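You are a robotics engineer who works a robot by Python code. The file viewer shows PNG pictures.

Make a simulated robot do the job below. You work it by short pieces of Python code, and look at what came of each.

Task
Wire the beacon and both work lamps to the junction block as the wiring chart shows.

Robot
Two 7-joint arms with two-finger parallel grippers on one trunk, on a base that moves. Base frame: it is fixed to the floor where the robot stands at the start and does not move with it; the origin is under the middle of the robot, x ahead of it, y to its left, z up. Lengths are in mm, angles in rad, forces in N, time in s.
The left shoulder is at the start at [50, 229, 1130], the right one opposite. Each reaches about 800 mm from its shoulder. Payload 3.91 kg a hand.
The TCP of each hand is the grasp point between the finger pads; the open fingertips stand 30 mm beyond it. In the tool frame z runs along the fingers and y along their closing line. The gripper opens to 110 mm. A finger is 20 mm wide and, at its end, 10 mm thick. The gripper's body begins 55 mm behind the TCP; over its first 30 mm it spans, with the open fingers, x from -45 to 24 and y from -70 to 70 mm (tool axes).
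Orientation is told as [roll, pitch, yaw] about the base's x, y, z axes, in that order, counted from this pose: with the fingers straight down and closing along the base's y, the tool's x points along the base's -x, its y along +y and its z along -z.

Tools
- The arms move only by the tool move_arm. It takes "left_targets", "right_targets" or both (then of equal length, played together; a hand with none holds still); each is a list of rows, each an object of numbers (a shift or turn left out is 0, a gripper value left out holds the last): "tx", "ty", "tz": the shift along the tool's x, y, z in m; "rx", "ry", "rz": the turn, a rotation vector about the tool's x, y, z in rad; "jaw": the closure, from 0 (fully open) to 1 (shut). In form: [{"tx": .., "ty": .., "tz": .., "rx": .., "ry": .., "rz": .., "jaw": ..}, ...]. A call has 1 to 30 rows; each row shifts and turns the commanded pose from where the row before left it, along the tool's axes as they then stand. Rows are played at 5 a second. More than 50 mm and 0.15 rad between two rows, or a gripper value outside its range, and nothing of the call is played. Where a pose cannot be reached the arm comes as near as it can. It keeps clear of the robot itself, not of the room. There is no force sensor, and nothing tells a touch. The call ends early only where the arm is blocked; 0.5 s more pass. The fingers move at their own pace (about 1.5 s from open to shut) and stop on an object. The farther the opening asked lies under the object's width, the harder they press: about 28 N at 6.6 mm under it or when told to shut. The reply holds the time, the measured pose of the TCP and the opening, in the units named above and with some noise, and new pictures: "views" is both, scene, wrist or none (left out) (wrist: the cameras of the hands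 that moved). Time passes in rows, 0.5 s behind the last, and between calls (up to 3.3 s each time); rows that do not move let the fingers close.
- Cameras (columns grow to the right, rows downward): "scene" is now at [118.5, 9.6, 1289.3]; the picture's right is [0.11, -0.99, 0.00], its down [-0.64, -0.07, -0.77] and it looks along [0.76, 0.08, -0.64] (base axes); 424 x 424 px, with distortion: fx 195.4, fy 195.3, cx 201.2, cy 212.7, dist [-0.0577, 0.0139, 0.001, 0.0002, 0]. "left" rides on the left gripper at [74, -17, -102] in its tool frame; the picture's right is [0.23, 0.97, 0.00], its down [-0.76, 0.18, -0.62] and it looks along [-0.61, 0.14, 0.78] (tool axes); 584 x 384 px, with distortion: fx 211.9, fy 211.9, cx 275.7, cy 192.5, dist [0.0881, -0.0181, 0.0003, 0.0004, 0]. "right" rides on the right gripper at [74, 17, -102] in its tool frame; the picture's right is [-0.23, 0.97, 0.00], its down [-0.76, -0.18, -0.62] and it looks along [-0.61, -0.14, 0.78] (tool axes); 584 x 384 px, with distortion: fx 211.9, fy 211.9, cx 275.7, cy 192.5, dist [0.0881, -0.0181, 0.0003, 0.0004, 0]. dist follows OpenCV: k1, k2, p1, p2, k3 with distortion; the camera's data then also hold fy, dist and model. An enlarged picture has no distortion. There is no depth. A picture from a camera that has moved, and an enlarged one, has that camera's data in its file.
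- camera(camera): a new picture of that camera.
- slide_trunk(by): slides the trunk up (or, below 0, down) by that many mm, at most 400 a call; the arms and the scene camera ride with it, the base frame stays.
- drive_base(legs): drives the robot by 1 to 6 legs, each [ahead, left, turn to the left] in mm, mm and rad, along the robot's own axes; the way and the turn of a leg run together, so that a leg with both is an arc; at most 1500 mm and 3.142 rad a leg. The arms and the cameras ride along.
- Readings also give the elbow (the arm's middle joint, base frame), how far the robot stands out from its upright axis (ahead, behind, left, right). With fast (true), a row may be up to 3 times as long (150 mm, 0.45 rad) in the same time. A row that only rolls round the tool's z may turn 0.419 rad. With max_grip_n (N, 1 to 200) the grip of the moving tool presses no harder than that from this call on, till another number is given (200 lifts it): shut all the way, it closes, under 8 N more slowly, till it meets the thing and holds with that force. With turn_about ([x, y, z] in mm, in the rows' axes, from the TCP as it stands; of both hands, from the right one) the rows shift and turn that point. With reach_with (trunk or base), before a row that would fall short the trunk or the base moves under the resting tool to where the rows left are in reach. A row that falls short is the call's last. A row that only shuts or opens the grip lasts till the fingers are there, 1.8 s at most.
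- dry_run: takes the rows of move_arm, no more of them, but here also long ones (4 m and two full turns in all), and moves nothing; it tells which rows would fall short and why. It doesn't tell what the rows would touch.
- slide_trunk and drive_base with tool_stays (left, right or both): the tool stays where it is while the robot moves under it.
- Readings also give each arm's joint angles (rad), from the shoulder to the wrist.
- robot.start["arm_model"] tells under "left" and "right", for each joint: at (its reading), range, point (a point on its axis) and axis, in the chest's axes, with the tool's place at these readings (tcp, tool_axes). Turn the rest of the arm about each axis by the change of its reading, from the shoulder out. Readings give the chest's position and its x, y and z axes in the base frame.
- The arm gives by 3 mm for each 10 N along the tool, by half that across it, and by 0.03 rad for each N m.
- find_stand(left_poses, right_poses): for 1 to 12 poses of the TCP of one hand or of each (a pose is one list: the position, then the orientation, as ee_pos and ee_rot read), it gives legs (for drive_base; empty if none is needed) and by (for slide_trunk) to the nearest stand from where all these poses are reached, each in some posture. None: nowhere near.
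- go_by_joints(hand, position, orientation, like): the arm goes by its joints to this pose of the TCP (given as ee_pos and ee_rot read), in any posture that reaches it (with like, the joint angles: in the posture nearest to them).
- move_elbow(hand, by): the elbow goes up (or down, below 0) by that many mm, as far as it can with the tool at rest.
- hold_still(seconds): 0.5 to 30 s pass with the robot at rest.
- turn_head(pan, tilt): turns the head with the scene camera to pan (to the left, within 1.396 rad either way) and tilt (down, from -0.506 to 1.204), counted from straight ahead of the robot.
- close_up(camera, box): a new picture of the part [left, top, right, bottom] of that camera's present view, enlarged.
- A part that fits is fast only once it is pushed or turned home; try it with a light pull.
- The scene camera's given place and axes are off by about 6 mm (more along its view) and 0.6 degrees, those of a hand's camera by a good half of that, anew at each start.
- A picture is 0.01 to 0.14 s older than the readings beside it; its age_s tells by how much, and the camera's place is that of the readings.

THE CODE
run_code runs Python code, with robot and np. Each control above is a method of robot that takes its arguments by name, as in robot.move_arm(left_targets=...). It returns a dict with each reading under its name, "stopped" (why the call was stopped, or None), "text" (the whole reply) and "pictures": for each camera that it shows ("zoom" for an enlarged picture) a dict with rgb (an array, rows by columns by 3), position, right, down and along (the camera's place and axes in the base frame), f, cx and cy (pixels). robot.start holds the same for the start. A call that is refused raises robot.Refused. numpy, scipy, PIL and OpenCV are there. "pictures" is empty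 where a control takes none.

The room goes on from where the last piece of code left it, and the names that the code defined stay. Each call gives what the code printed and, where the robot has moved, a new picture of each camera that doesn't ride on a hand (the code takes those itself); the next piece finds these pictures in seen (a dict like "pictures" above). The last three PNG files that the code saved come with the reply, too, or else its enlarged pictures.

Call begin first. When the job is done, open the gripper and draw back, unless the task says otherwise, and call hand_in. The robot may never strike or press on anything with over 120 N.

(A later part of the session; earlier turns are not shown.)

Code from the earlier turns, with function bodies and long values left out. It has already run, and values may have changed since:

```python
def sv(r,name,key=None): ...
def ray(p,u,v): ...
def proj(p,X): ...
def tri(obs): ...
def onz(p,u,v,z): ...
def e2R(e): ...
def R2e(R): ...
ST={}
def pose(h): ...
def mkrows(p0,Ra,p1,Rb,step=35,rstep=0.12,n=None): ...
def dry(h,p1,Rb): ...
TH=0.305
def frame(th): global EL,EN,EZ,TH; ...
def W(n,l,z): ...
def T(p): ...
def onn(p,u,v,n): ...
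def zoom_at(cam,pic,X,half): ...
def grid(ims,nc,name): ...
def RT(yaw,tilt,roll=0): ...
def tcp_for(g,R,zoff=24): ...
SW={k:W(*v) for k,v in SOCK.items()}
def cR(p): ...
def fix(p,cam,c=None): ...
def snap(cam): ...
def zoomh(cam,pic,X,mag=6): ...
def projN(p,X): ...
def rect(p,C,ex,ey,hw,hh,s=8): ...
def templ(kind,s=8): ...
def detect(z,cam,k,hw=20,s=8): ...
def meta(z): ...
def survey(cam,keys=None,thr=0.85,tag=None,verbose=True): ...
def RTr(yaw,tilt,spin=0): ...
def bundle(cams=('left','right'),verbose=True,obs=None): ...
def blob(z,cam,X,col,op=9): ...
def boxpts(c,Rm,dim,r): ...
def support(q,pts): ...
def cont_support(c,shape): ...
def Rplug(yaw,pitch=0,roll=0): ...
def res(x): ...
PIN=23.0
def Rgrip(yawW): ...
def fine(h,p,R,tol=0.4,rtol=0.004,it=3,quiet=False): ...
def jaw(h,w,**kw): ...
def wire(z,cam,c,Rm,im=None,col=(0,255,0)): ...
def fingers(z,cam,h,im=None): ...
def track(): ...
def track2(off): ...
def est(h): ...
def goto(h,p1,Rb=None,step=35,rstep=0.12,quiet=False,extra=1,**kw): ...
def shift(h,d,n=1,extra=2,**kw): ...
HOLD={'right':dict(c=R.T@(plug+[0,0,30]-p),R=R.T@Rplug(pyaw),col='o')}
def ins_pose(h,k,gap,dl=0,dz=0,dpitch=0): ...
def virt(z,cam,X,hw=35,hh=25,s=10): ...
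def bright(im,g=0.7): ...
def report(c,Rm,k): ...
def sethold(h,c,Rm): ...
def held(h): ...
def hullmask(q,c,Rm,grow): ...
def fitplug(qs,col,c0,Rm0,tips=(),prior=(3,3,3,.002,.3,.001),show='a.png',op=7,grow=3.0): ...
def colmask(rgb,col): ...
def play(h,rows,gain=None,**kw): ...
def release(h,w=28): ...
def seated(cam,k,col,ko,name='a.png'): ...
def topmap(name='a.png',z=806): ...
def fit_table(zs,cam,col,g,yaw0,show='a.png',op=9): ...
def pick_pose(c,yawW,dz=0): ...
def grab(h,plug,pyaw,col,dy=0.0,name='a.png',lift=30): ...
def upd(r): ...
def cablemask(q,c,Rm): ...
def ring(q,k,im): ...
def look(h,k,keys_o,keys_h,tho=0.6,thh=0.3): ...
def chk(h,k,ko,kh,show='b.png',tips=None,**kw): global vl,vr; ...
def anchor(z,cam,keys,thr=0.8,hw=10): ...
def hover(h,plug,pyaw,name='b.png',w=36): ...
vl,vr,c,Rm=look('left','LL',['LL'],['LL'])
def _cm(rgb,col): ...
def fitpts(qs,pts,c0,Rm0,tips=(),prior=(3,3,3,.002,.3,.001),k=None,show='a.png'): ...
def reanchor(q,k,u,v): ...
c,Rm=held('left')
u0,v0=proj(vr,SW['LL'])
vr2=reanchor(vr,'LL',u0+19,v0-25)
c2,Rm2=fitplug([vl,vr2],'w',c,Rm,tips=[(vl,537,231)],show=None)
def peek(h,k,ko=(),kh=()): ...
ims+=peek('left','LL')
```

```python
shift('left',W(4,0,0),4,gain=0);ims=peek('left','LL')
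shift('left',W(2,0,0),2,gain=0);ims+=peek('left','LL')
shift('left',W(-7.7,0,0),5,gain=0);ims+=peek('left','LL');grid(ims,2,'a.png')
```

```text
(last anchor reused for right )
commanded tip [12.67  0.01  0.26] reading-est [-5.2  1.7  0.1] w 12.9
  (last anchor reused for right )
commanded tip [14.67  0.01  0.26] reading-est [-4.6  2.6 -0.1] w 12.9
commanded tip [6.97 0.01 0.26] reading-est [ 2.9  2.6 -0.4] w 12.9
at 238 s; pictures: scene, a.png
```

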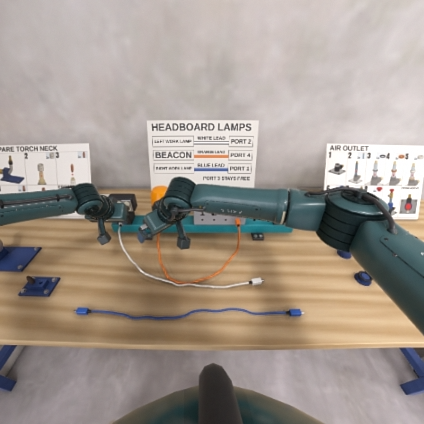

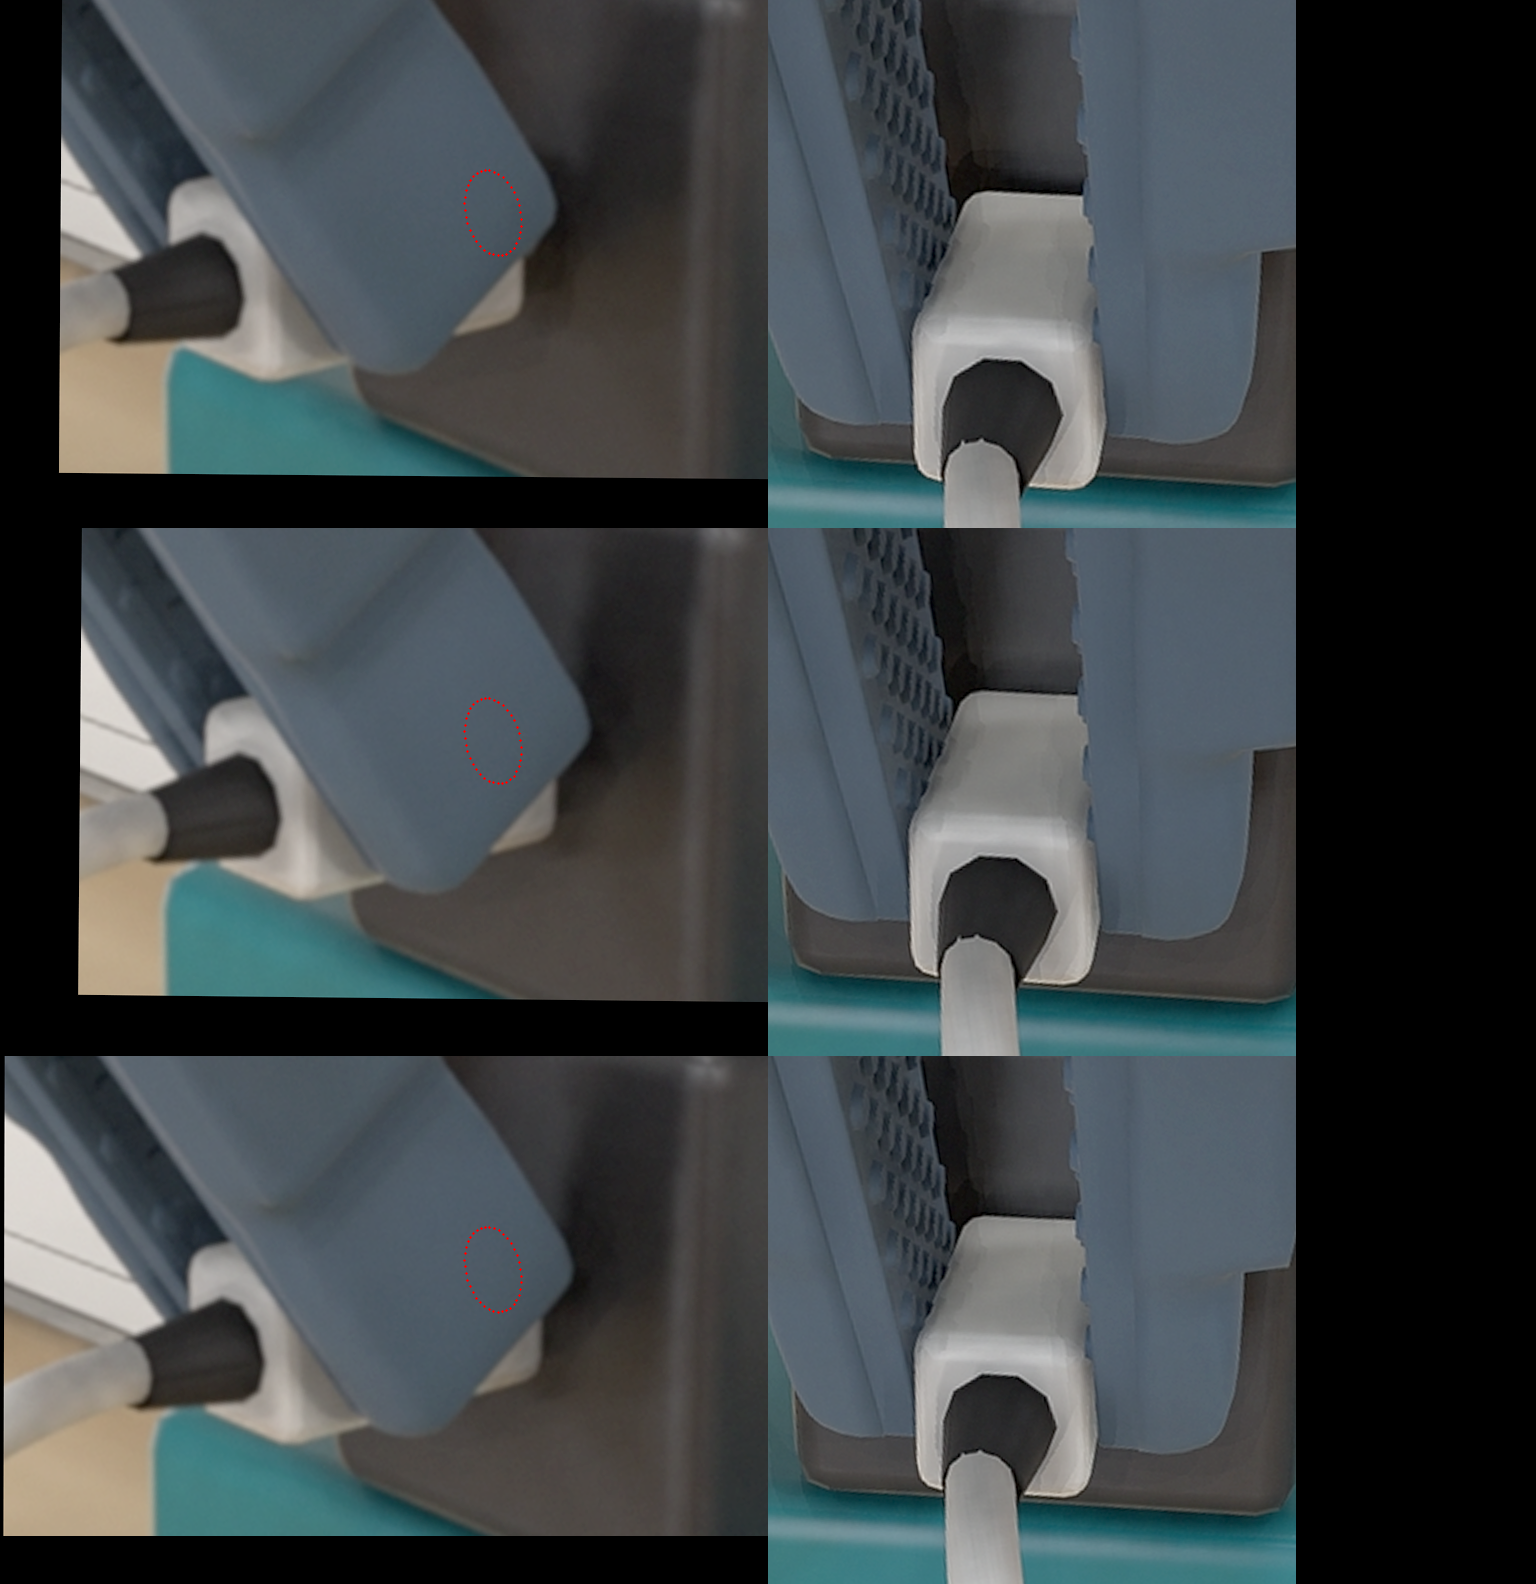

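```python
shift('left',W(2,0,0),1,gain=0)
release('left')
grid(seated('right','LL','w',[]),2,'a.png')
goto('right',W(670,-150,995),RT(40,35))
goto('right',W(600,-480,1030),RT(0,25))
goto('left',W(600,160,1030),RT(0,25))
s=topmap('b.png')
```

```text
left width 27.8
left at [742.8  90.2 967.4] err [ 0.2  0.9 -2.1] rot [0.04 0.11 0.16] w 27.8
right at [ 669.1 -148.4  991.6] err [-0.9  1.6 -3.4] rot [0.11 0.01 0.27] w 110.2
right at [ 598.4 -481.4 1031.4] err [-1.6 -1.4  1.4] rot [ 0.    0.02 -0.31] w 110.2
left at [ 602.1  158.1 1032.6] err [ 2.1 -1.9  2.6] rot [-0.36 -0.04 -0.13] w 27.8
at 249 s; pictures: scene, a.png, b.png
```

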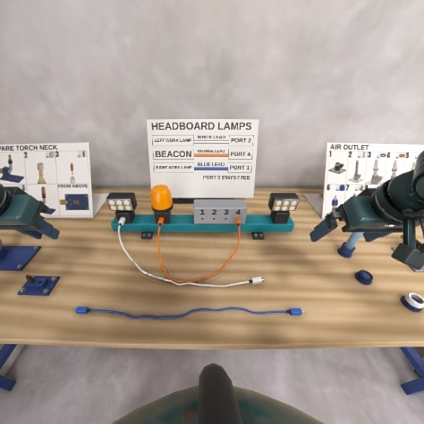

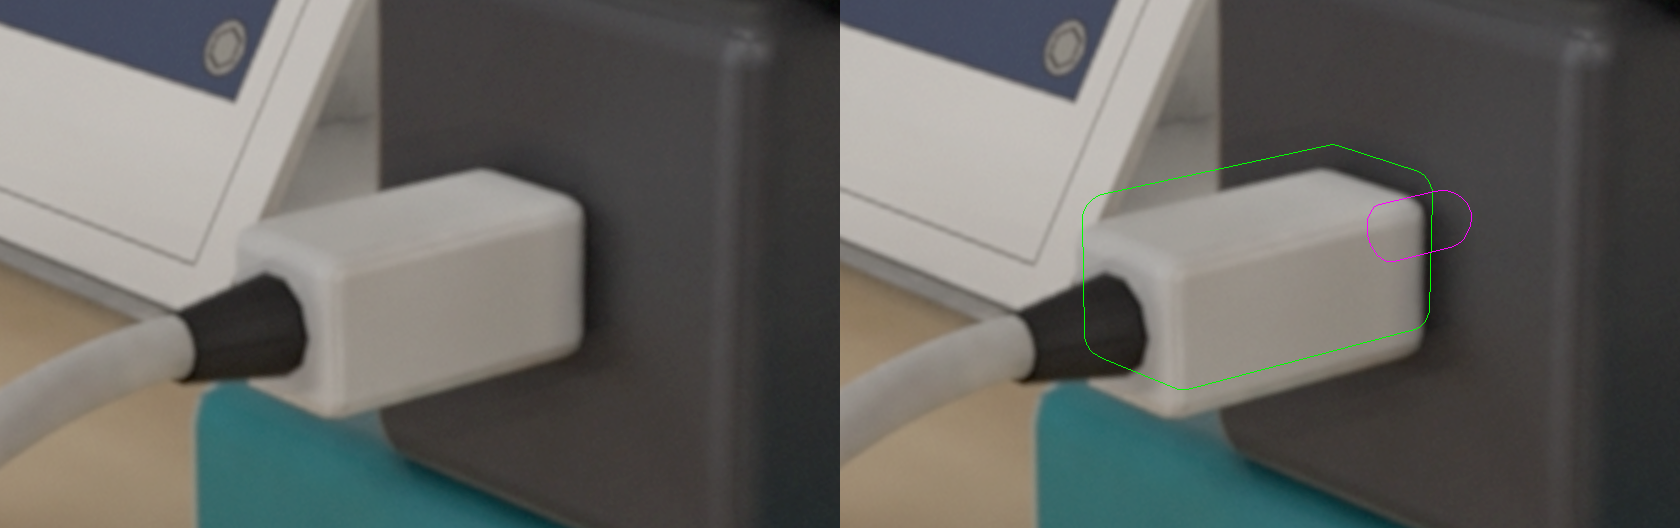

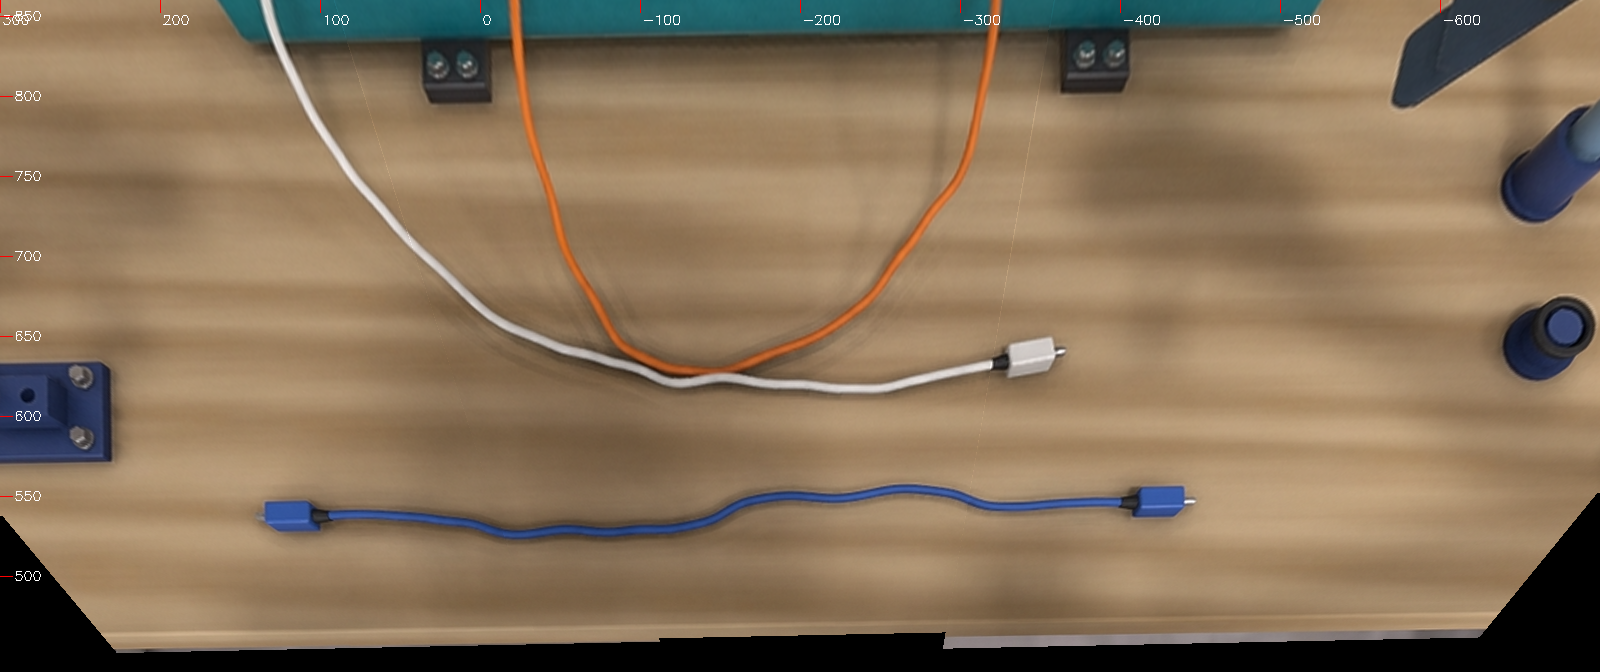

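```python
g=W(643,-343,807)
jaw('right',60)
goto('right',g+W(-10,0,160),RT(0,10))
goto('right',g+W(-10,0,105),RT(0,10),extra=3)
pl=snap('right');za=zoomh('right',pl,g,4)
plug,pyaw=fit_table([za],'right','w',g,TH+np.radians(-85),op=35)
hover('right',plug,pyaw)
```

```text
right width 60.3
right at [ 632.8 -344.6  965.1] err [-0.2 -1.6 -1.9] rot [-0.51 -0.03  0.  ] w 60.3
right at [ 633.1 -342.9  911.7] err [ 0.1  0.1 -0.3] rot [ 0.06 -0.03  0.05] w 60.3
plug [ 638.176 -340.413  807.   ] yaw -79.9 rms 0.48
right width 36.1
every row is in reach
right at [ 634.8 -321.7  903.1] err [-0.4  2.4  1.5] rot [ 0.2  -0.2  -0.54] w 36.1
right at [ 637.1 -325.3  851.4] err [ 1.8 -1.2 -0.2] rot [ 0.24 -0.1   0.14] w 36.1
right at [ 637.1 -324.1  853.7] err [1.8 0.1 2.1] rot [ 0.36 -0.13  0.17] w 36.1
at 258 s; pictures: scene, a.png, b.png
```

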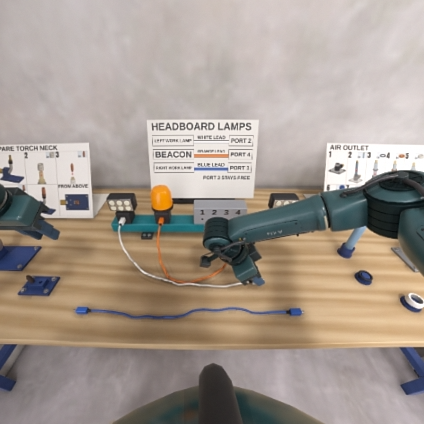

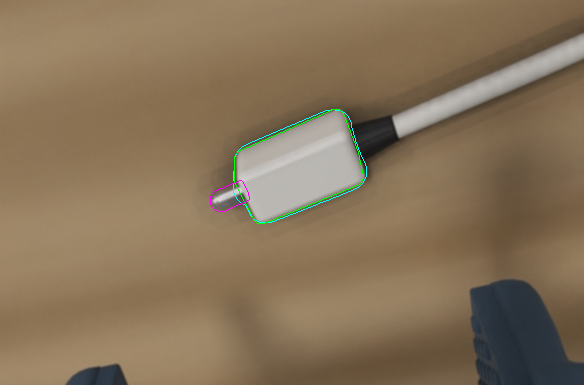

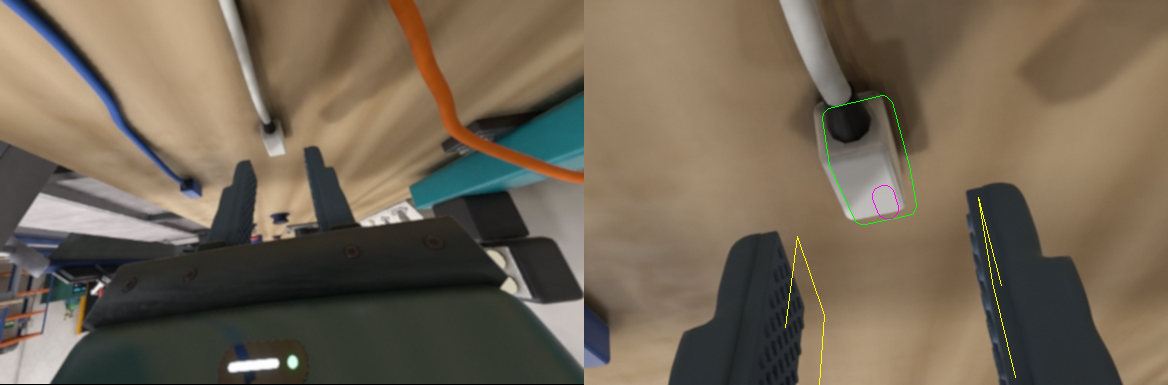

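```python
grab('right',plug,pyaw,'w',dy=0.0,lift=30)
p,R=est('right')
goto('right',W(640,-290,940),RT(-70,35),step=10)
goto('right',W(680,-240,960),RT(-35,35),step=10,rstep=0.06)
p1,R1=ins_pose('right','p2',60,dz=40)
goto('right',p1,R1,step=10,rstep=0.06)
p1,R1=ins_pose('right','p2',45,dz=0)
goto('right',p1,R1,step=10)
p1,R1=ins_pose('right','p2',25)
goto('right',p1,R1,step=8)
s=topmap('b.png')
```

```text
right at [ 634.  -323.3  832.5] err [-1.3  0.9  0.9] rot [0.02 0.15 0.11] w 36.1
right width 22.5
right width 13.0
right at [ 634.3 -322.9  861.6] err [-0.7  1.  -0.2] rot [0.02 0.11 0.2 ] w 13.0
right at [ 640.6 -290.8  940.5] err [ 0.6 -0.8  0.5] rot [ 0.12 -0.01 -0.18] w 13.0
right at [ 678.8 -238.5  960.3] err [-1.2  1.5  0.3] rot [-0.29 -0.09 -0.1 ] w 13.0
right at [ 736.  -225.5  938.5] err [ 0.5 -2.4 -1.2] rot [-0.15 -0.08  0.33] w 13.0
right at [ 751.2 -221.2  901.3] err [0.8 1.8 1.6] rot [-0.1   0.09 -0.15] w 13.0
right at [ 769.6 -223.8  900.5] err [-0.8 -0.8  0.8] rot [-0.1   0.09 -0.15] w 13.0
at 273 s; pictures: scene, a.png, b.png
```

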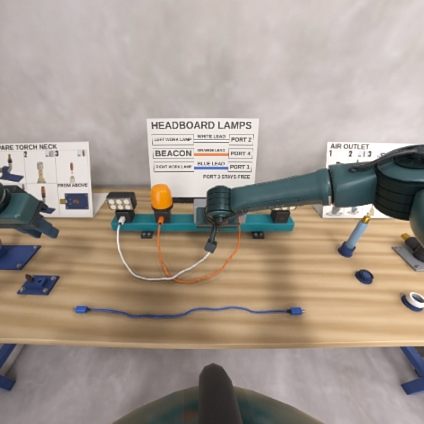

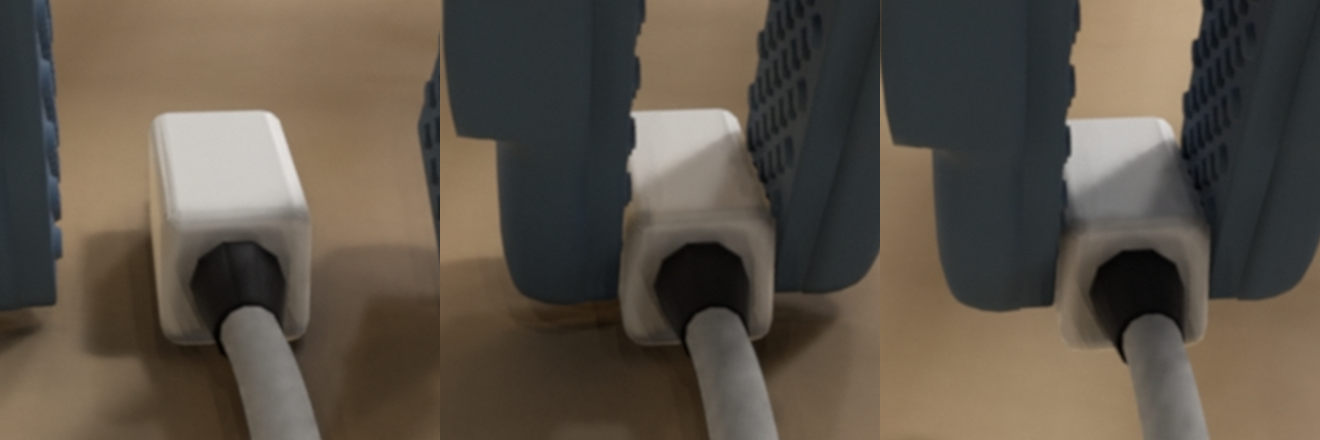

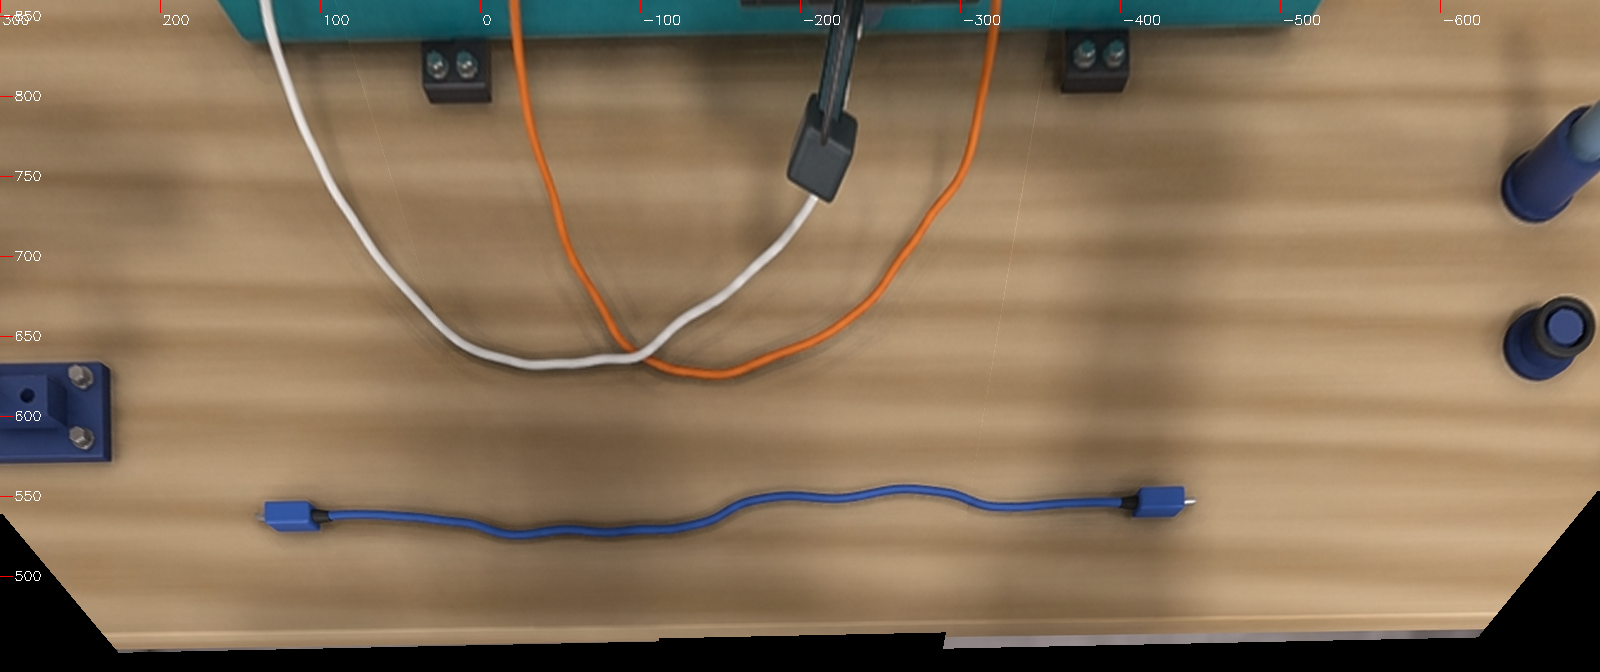

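```python
jaw('left',110)
goto('left',W(660,10,1000),RT(-60,35))
goto('left',W(732,-75,928),RT(-60,35),step=20,extra=3)
pr=snap('right');pl=snap('left');grid([pl,pr],2,'a.png')
vl,vr,c,Rm=look('right','p2',['p2','p1'],['p1','p3'],tho=0.85,thh=0.85)
grid([bright(vl['rgb']),bright(vr['rgb'])],2,'b.png')
```

```text
left width 110.0
left at [660.2  10.6 997.6] err [ 0.2  0.6 -2.4] rot [-0.05  0.19 -0.08] w 110.0
left at [731.7 -72.9 927. ] err [-0.3  2.1 -1. ] rot [0.07 0.2  0.18] w 110.0
  anchor left p2 0.96 [-0.   -0.18  0.81]
  anchor left p1 0.95 [-0.   -0.28  0.88]
  anchor right p1 0.98 [ 0.   -0.2  -0.09]
  anchor right p3 0.26 [-0. -3. -3.]
at 279 s; pictures: scene, a.png, b.png
```

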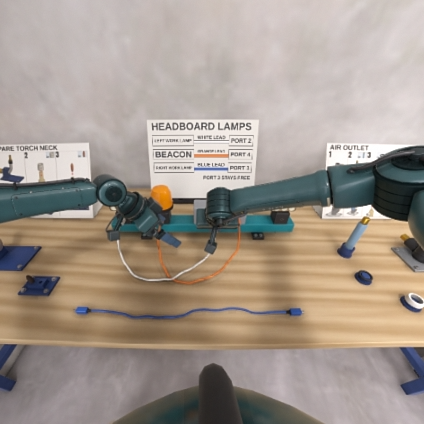

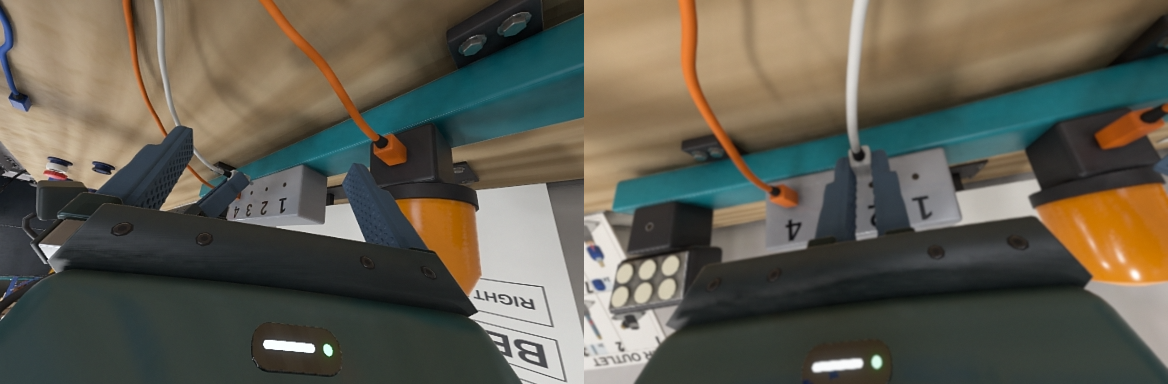

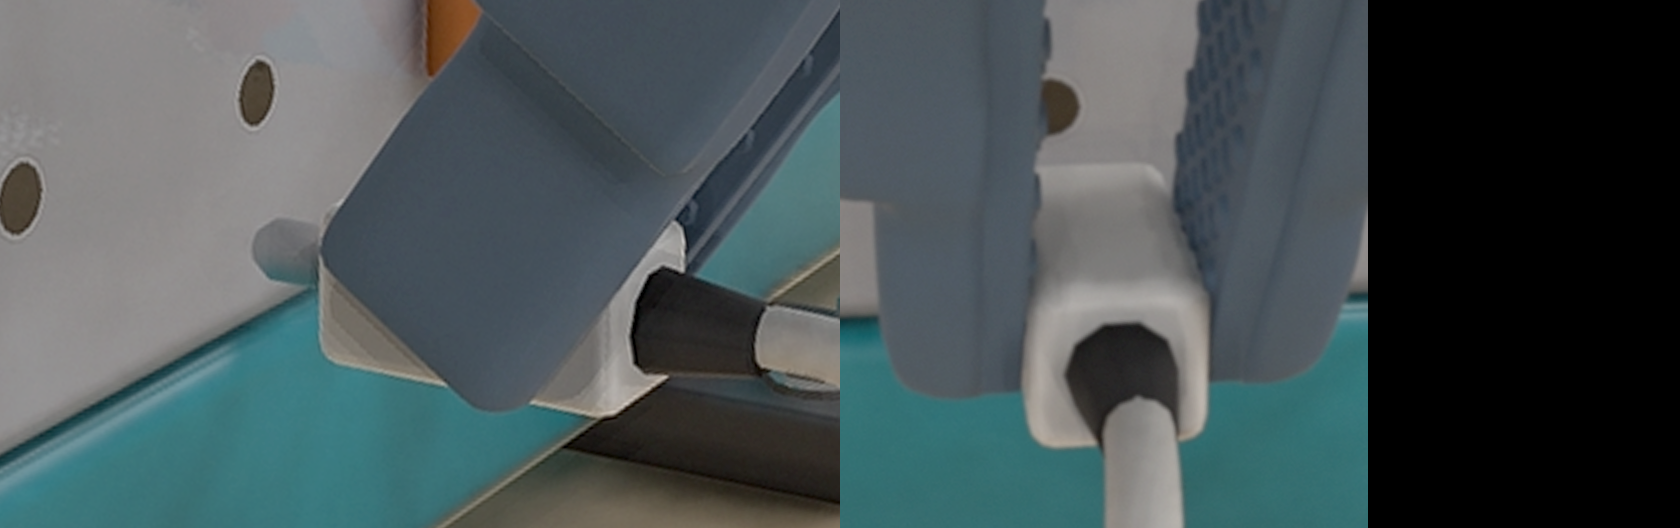

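```python
Pl=[(319,290),(319,340),(350,366),(430,384),(560,408),(608,416),(645,393),(686,250),(676,222)]
Pr=[(x_-840,y_) for x_,y_ in [(1070,165),(1130,163),(1160,175),(1211,310),(1207,400),(1060,448),(1190,440),(1024,400)]]
c2,Rm2=fitpts([vl,vr],[Pl,Pr],c,Rm,tips=[(vl,283,249)],k='p2');report(c2,Rm2,'p2')
sethold('right',c2,Rm2)
p1,R1=ins_pose('right','p2',6);goto('right',p1,R1,step=4,rstep=0.02,extra=3,gain=0)
def look2(h,k,ko,kh,name='b.png',**kw):
    global vl,vr,c,Rm
    vl,vr,c,Rm=look(h,k,ko,kh,**kw)
    grid([bright(vl['rgb']),bright(vr['rgb']),ring(vl,k,wire(vl,'none',c,Rm,bright(vl['rgb']))),ring(vr,k,wire(vr,'none',c,Rm,bright(vr['rgb'])))],2,name)
look2('right','p2',['p2','p1'],['p1'],tho=0.85,thh=0.85)
```

```text
res [-0.1 -0.1  0.   0.1 -0.2 -0.1 -0.   0.1  0.1  0.   0.  -0.1  0.1  0.
  0.1  0.2  0.2  0.4  0. ]
tip-socket (n,l,z) [-24.94  -0.11  -0.41] yaw -0.0 pitch-up 1.1 roll -0.0
hold [ 0.824 -0.619 31.094] 56.1
right at [ 790.6 -223.5  899.4] err [ 1.  -0.3 -1.7] rot [ 0.3   0.24 -0.2 ] w 13.0
  anchor left p2 0.92 [-0.   -0.25  0.86]
  anchor left p1 0.95 [ 0.   -0.32  0.96]
  anchor right p1 0.99 [ 0.   -0.21 -1.39]
at 281 s; pictures: scene, a.png, b.png
```

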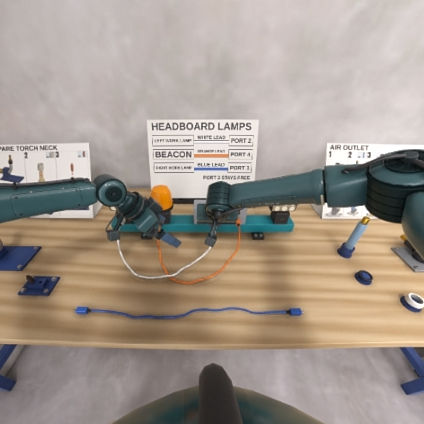

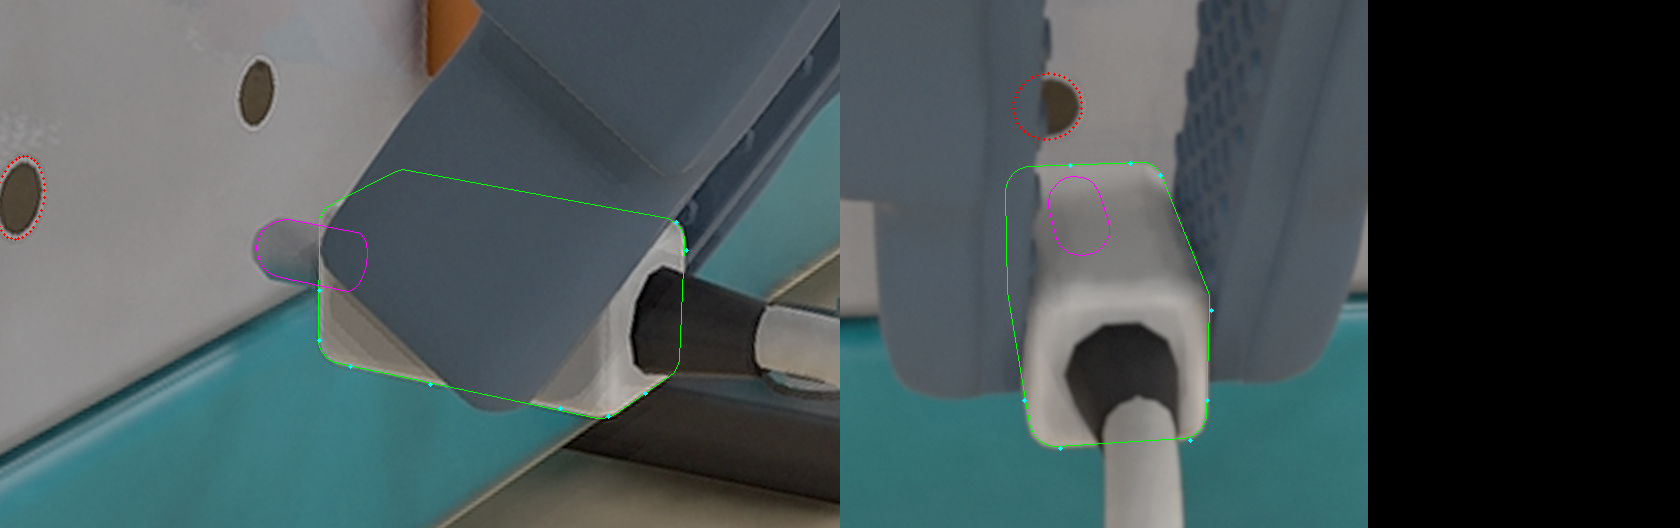

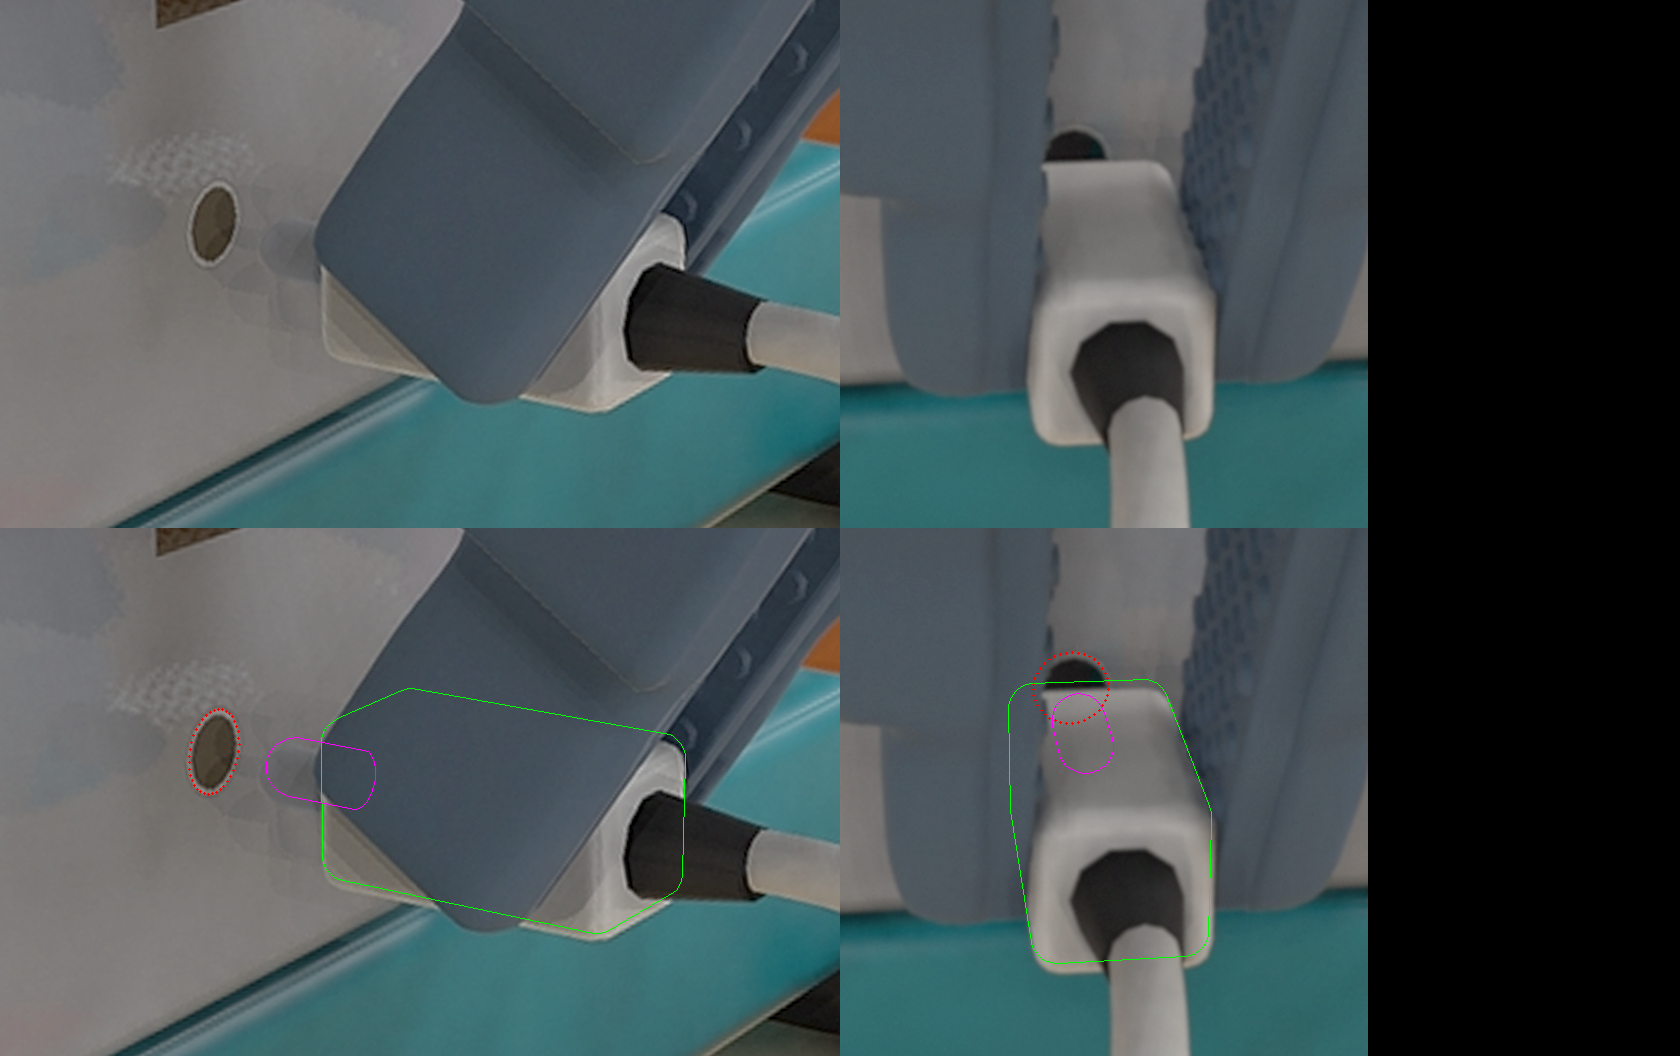

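```python
HOLD['right']['c']=HOLD['right']['c']+est('right')[1].T@W(0,0,-0.65)
shift('right',W(3,0,0.65),2,gain=0)
look2('right','p2',['p1'],['p1'],name='a.png',tho=0.85,thh=0.85)
```

```text
anchor left p1 0.95 [-0.   -0.3   0.94]
  anchor right p1 0.98 [ 0.   -0.09 -0.41]
at 282 s; pictures: scene, a.png
```

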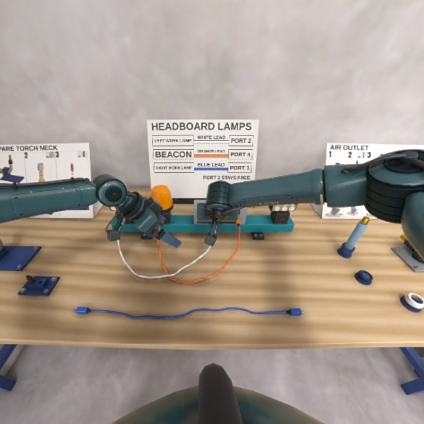

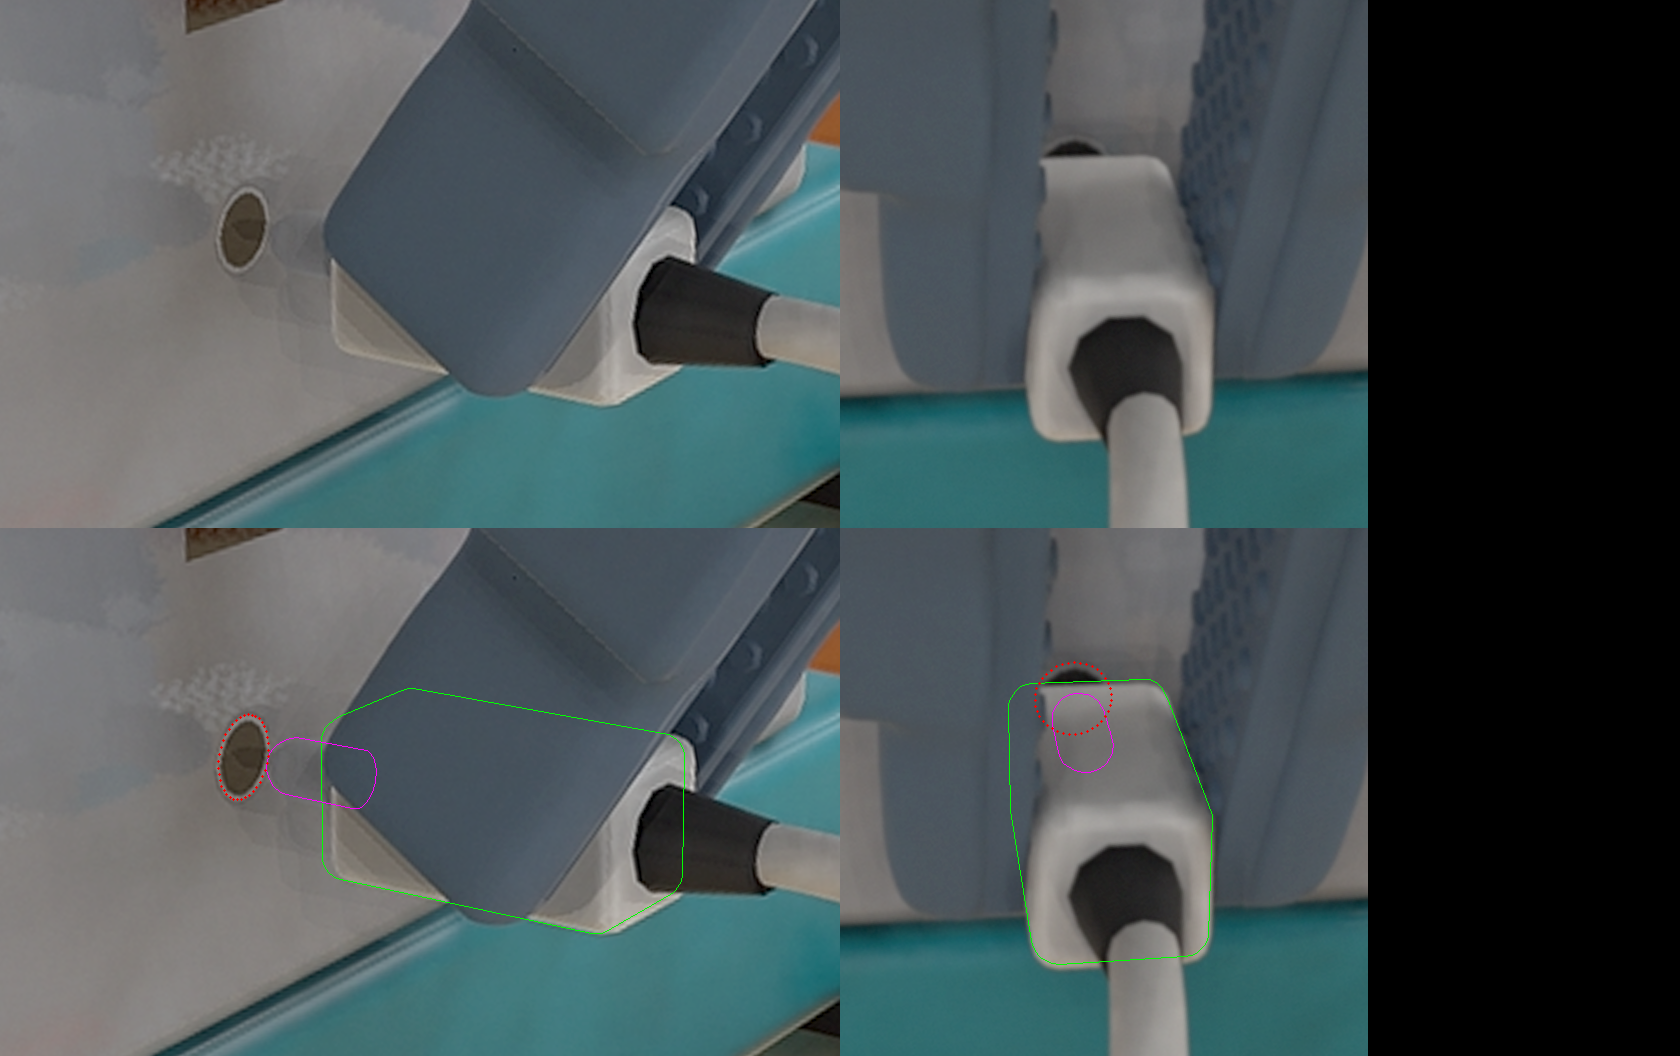

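```python
HOLD['right']['c']=HOLD['right']['c']+est('right')[1].T@W(-0.7,0,0)
def peek(h,k,ko=(),kh=()):
    vl,vr,c,Rm=look(h,k,list(ko),list(kh),tho=0.85,thh=0.85)
    print('commanded tip',T(c+Rm[:,0]*PIN-SW[k]).round(2),'reading-est',T(pose(h)[0]-est(h)[0]).round(1),'w',ST[h+'_gripper_width'])
    v=virt(vl,'none',SW[k]-EN*12,32,20,12)
    return [wire(v,'none',SW[k]-EN*14,Rplug(TH),bright(v['rgb'])),bright(vr['rgb'])]
shift('right',W(7.5,0,0),5,gain=0);ims=peek('right','p2',['p1'],['p1'])
shift('right',W(5,0,0),4,gain=0);ims+=peek('right','p2',['p1'],['p1']);grid(ims,2,'a.png')
```

```text
anchor left p1 0.95 [ 0.   -0.69  1.66]
  anchor right p1 0.98 [-0.    1.15  0.8 ]
commanded tip [ 3.8 -0.  -0. ] reading-est [-2.   0.4 -1.6] w 13.0
  anchor left p1 0.96 [-0.   -0.54  1.63]
  anchor right p1 0.98 [ 0.   -0.49  0.71]
commanded tip [ 8.8 -0.  -0. ] reading-est [-3.9  0.7 -0.2] w 13.0
at 285 s; pictures: scene, a.png
```

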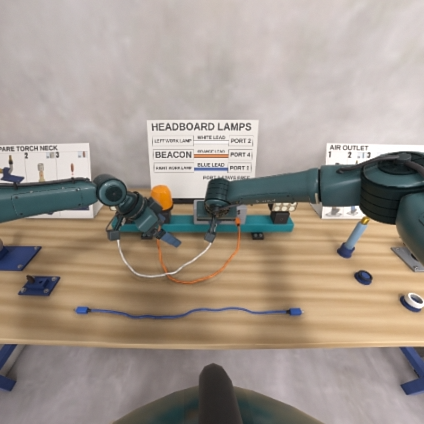

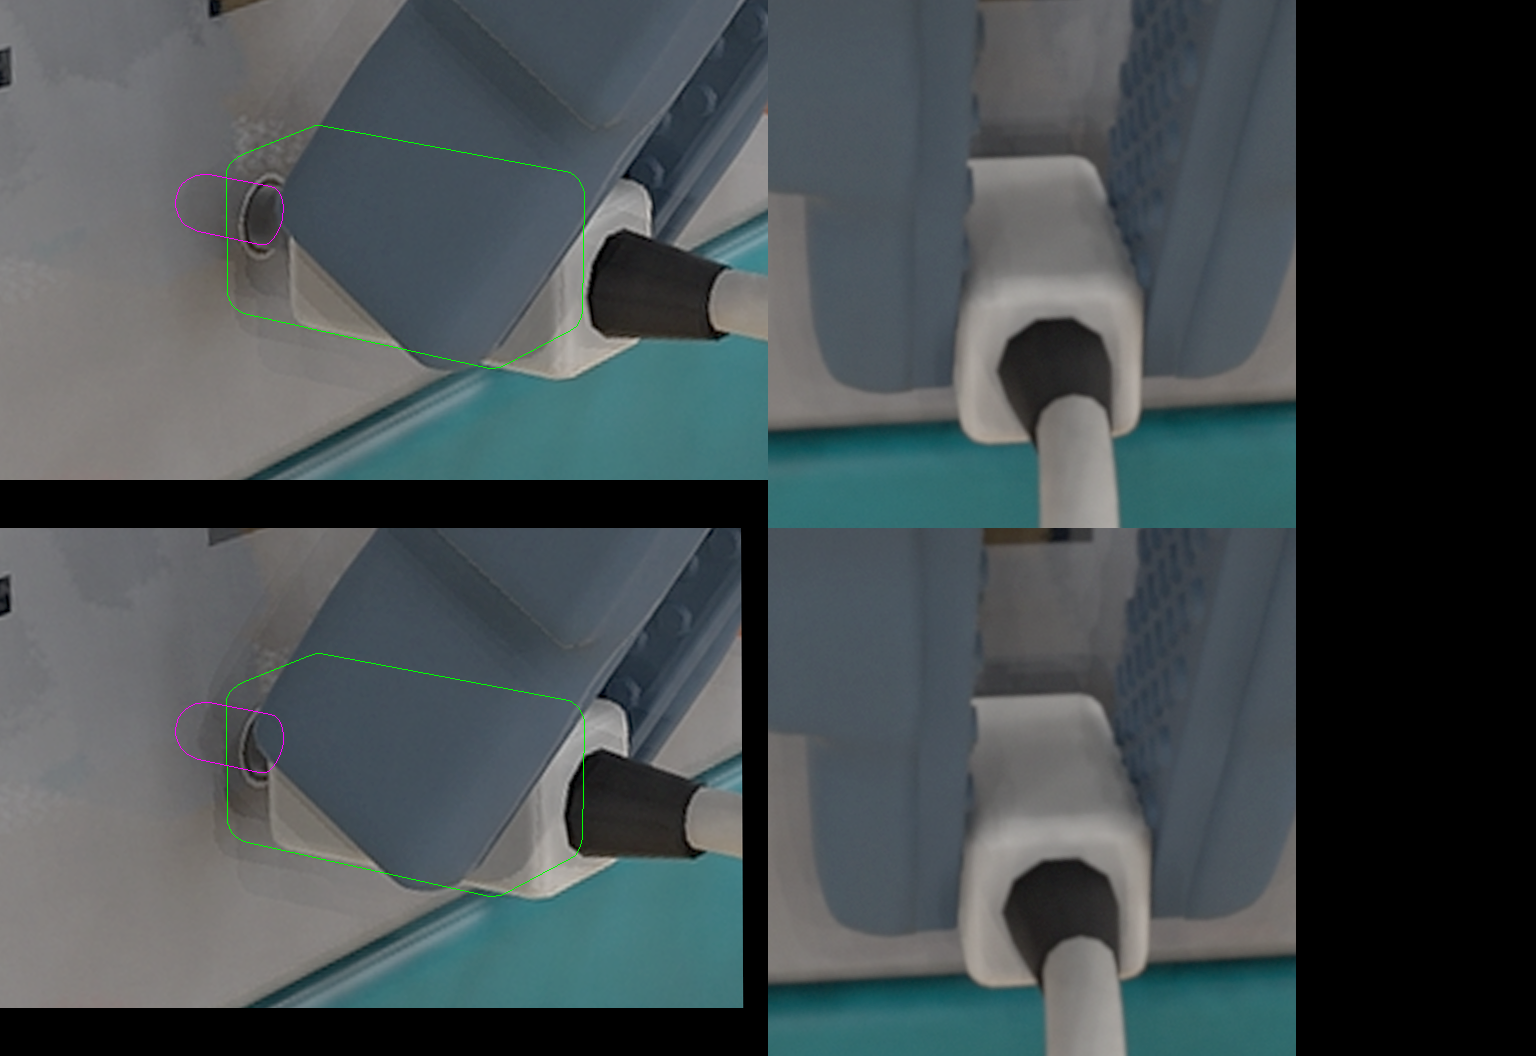

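```python
shift('right',W(4,0,0),4,gain=0);ims=peek('right','p2',['p1'],['p1'])
shift('right',W(2,0,0),2,gain=0);ims+=peek('right','p2',['p1'],['p1'])
shift('right',W(-7.7,0,0),5,gain=0);ims+=peek('right','p2',['p1'],['p1']);grid(ims,2,'a.png')
```

```text
anchor left p1 0.96 [ 0.   -0.5   1.74]
  anchor right p1 0.98 [0.   0.78 0.45]
commanded tip [12.8 -0.  -0. ] reading-est [-4.7  0.4 -1.3] w 13.0
  anchor left p1 0.96 [-0.   -2.22 -0.12]
  anchor right p1 0.98 [-0.   -0.32  0.1 ]
commanded tip [14.8 -0.  -0. ] reading-est [-5.6  0.4 -1.3] w 13.0
  anchor left p1 0.96 [-0.   -2.17 -0.39]
  anchor right p1 0.98 [-0.   -0.87 -0.81]
commanded tip [ 7.1 -0.  -0. ] reading-est [ 2.4 -0.4 -0.4] w 13.0
at 288 s; pictures: scene, a.png
```

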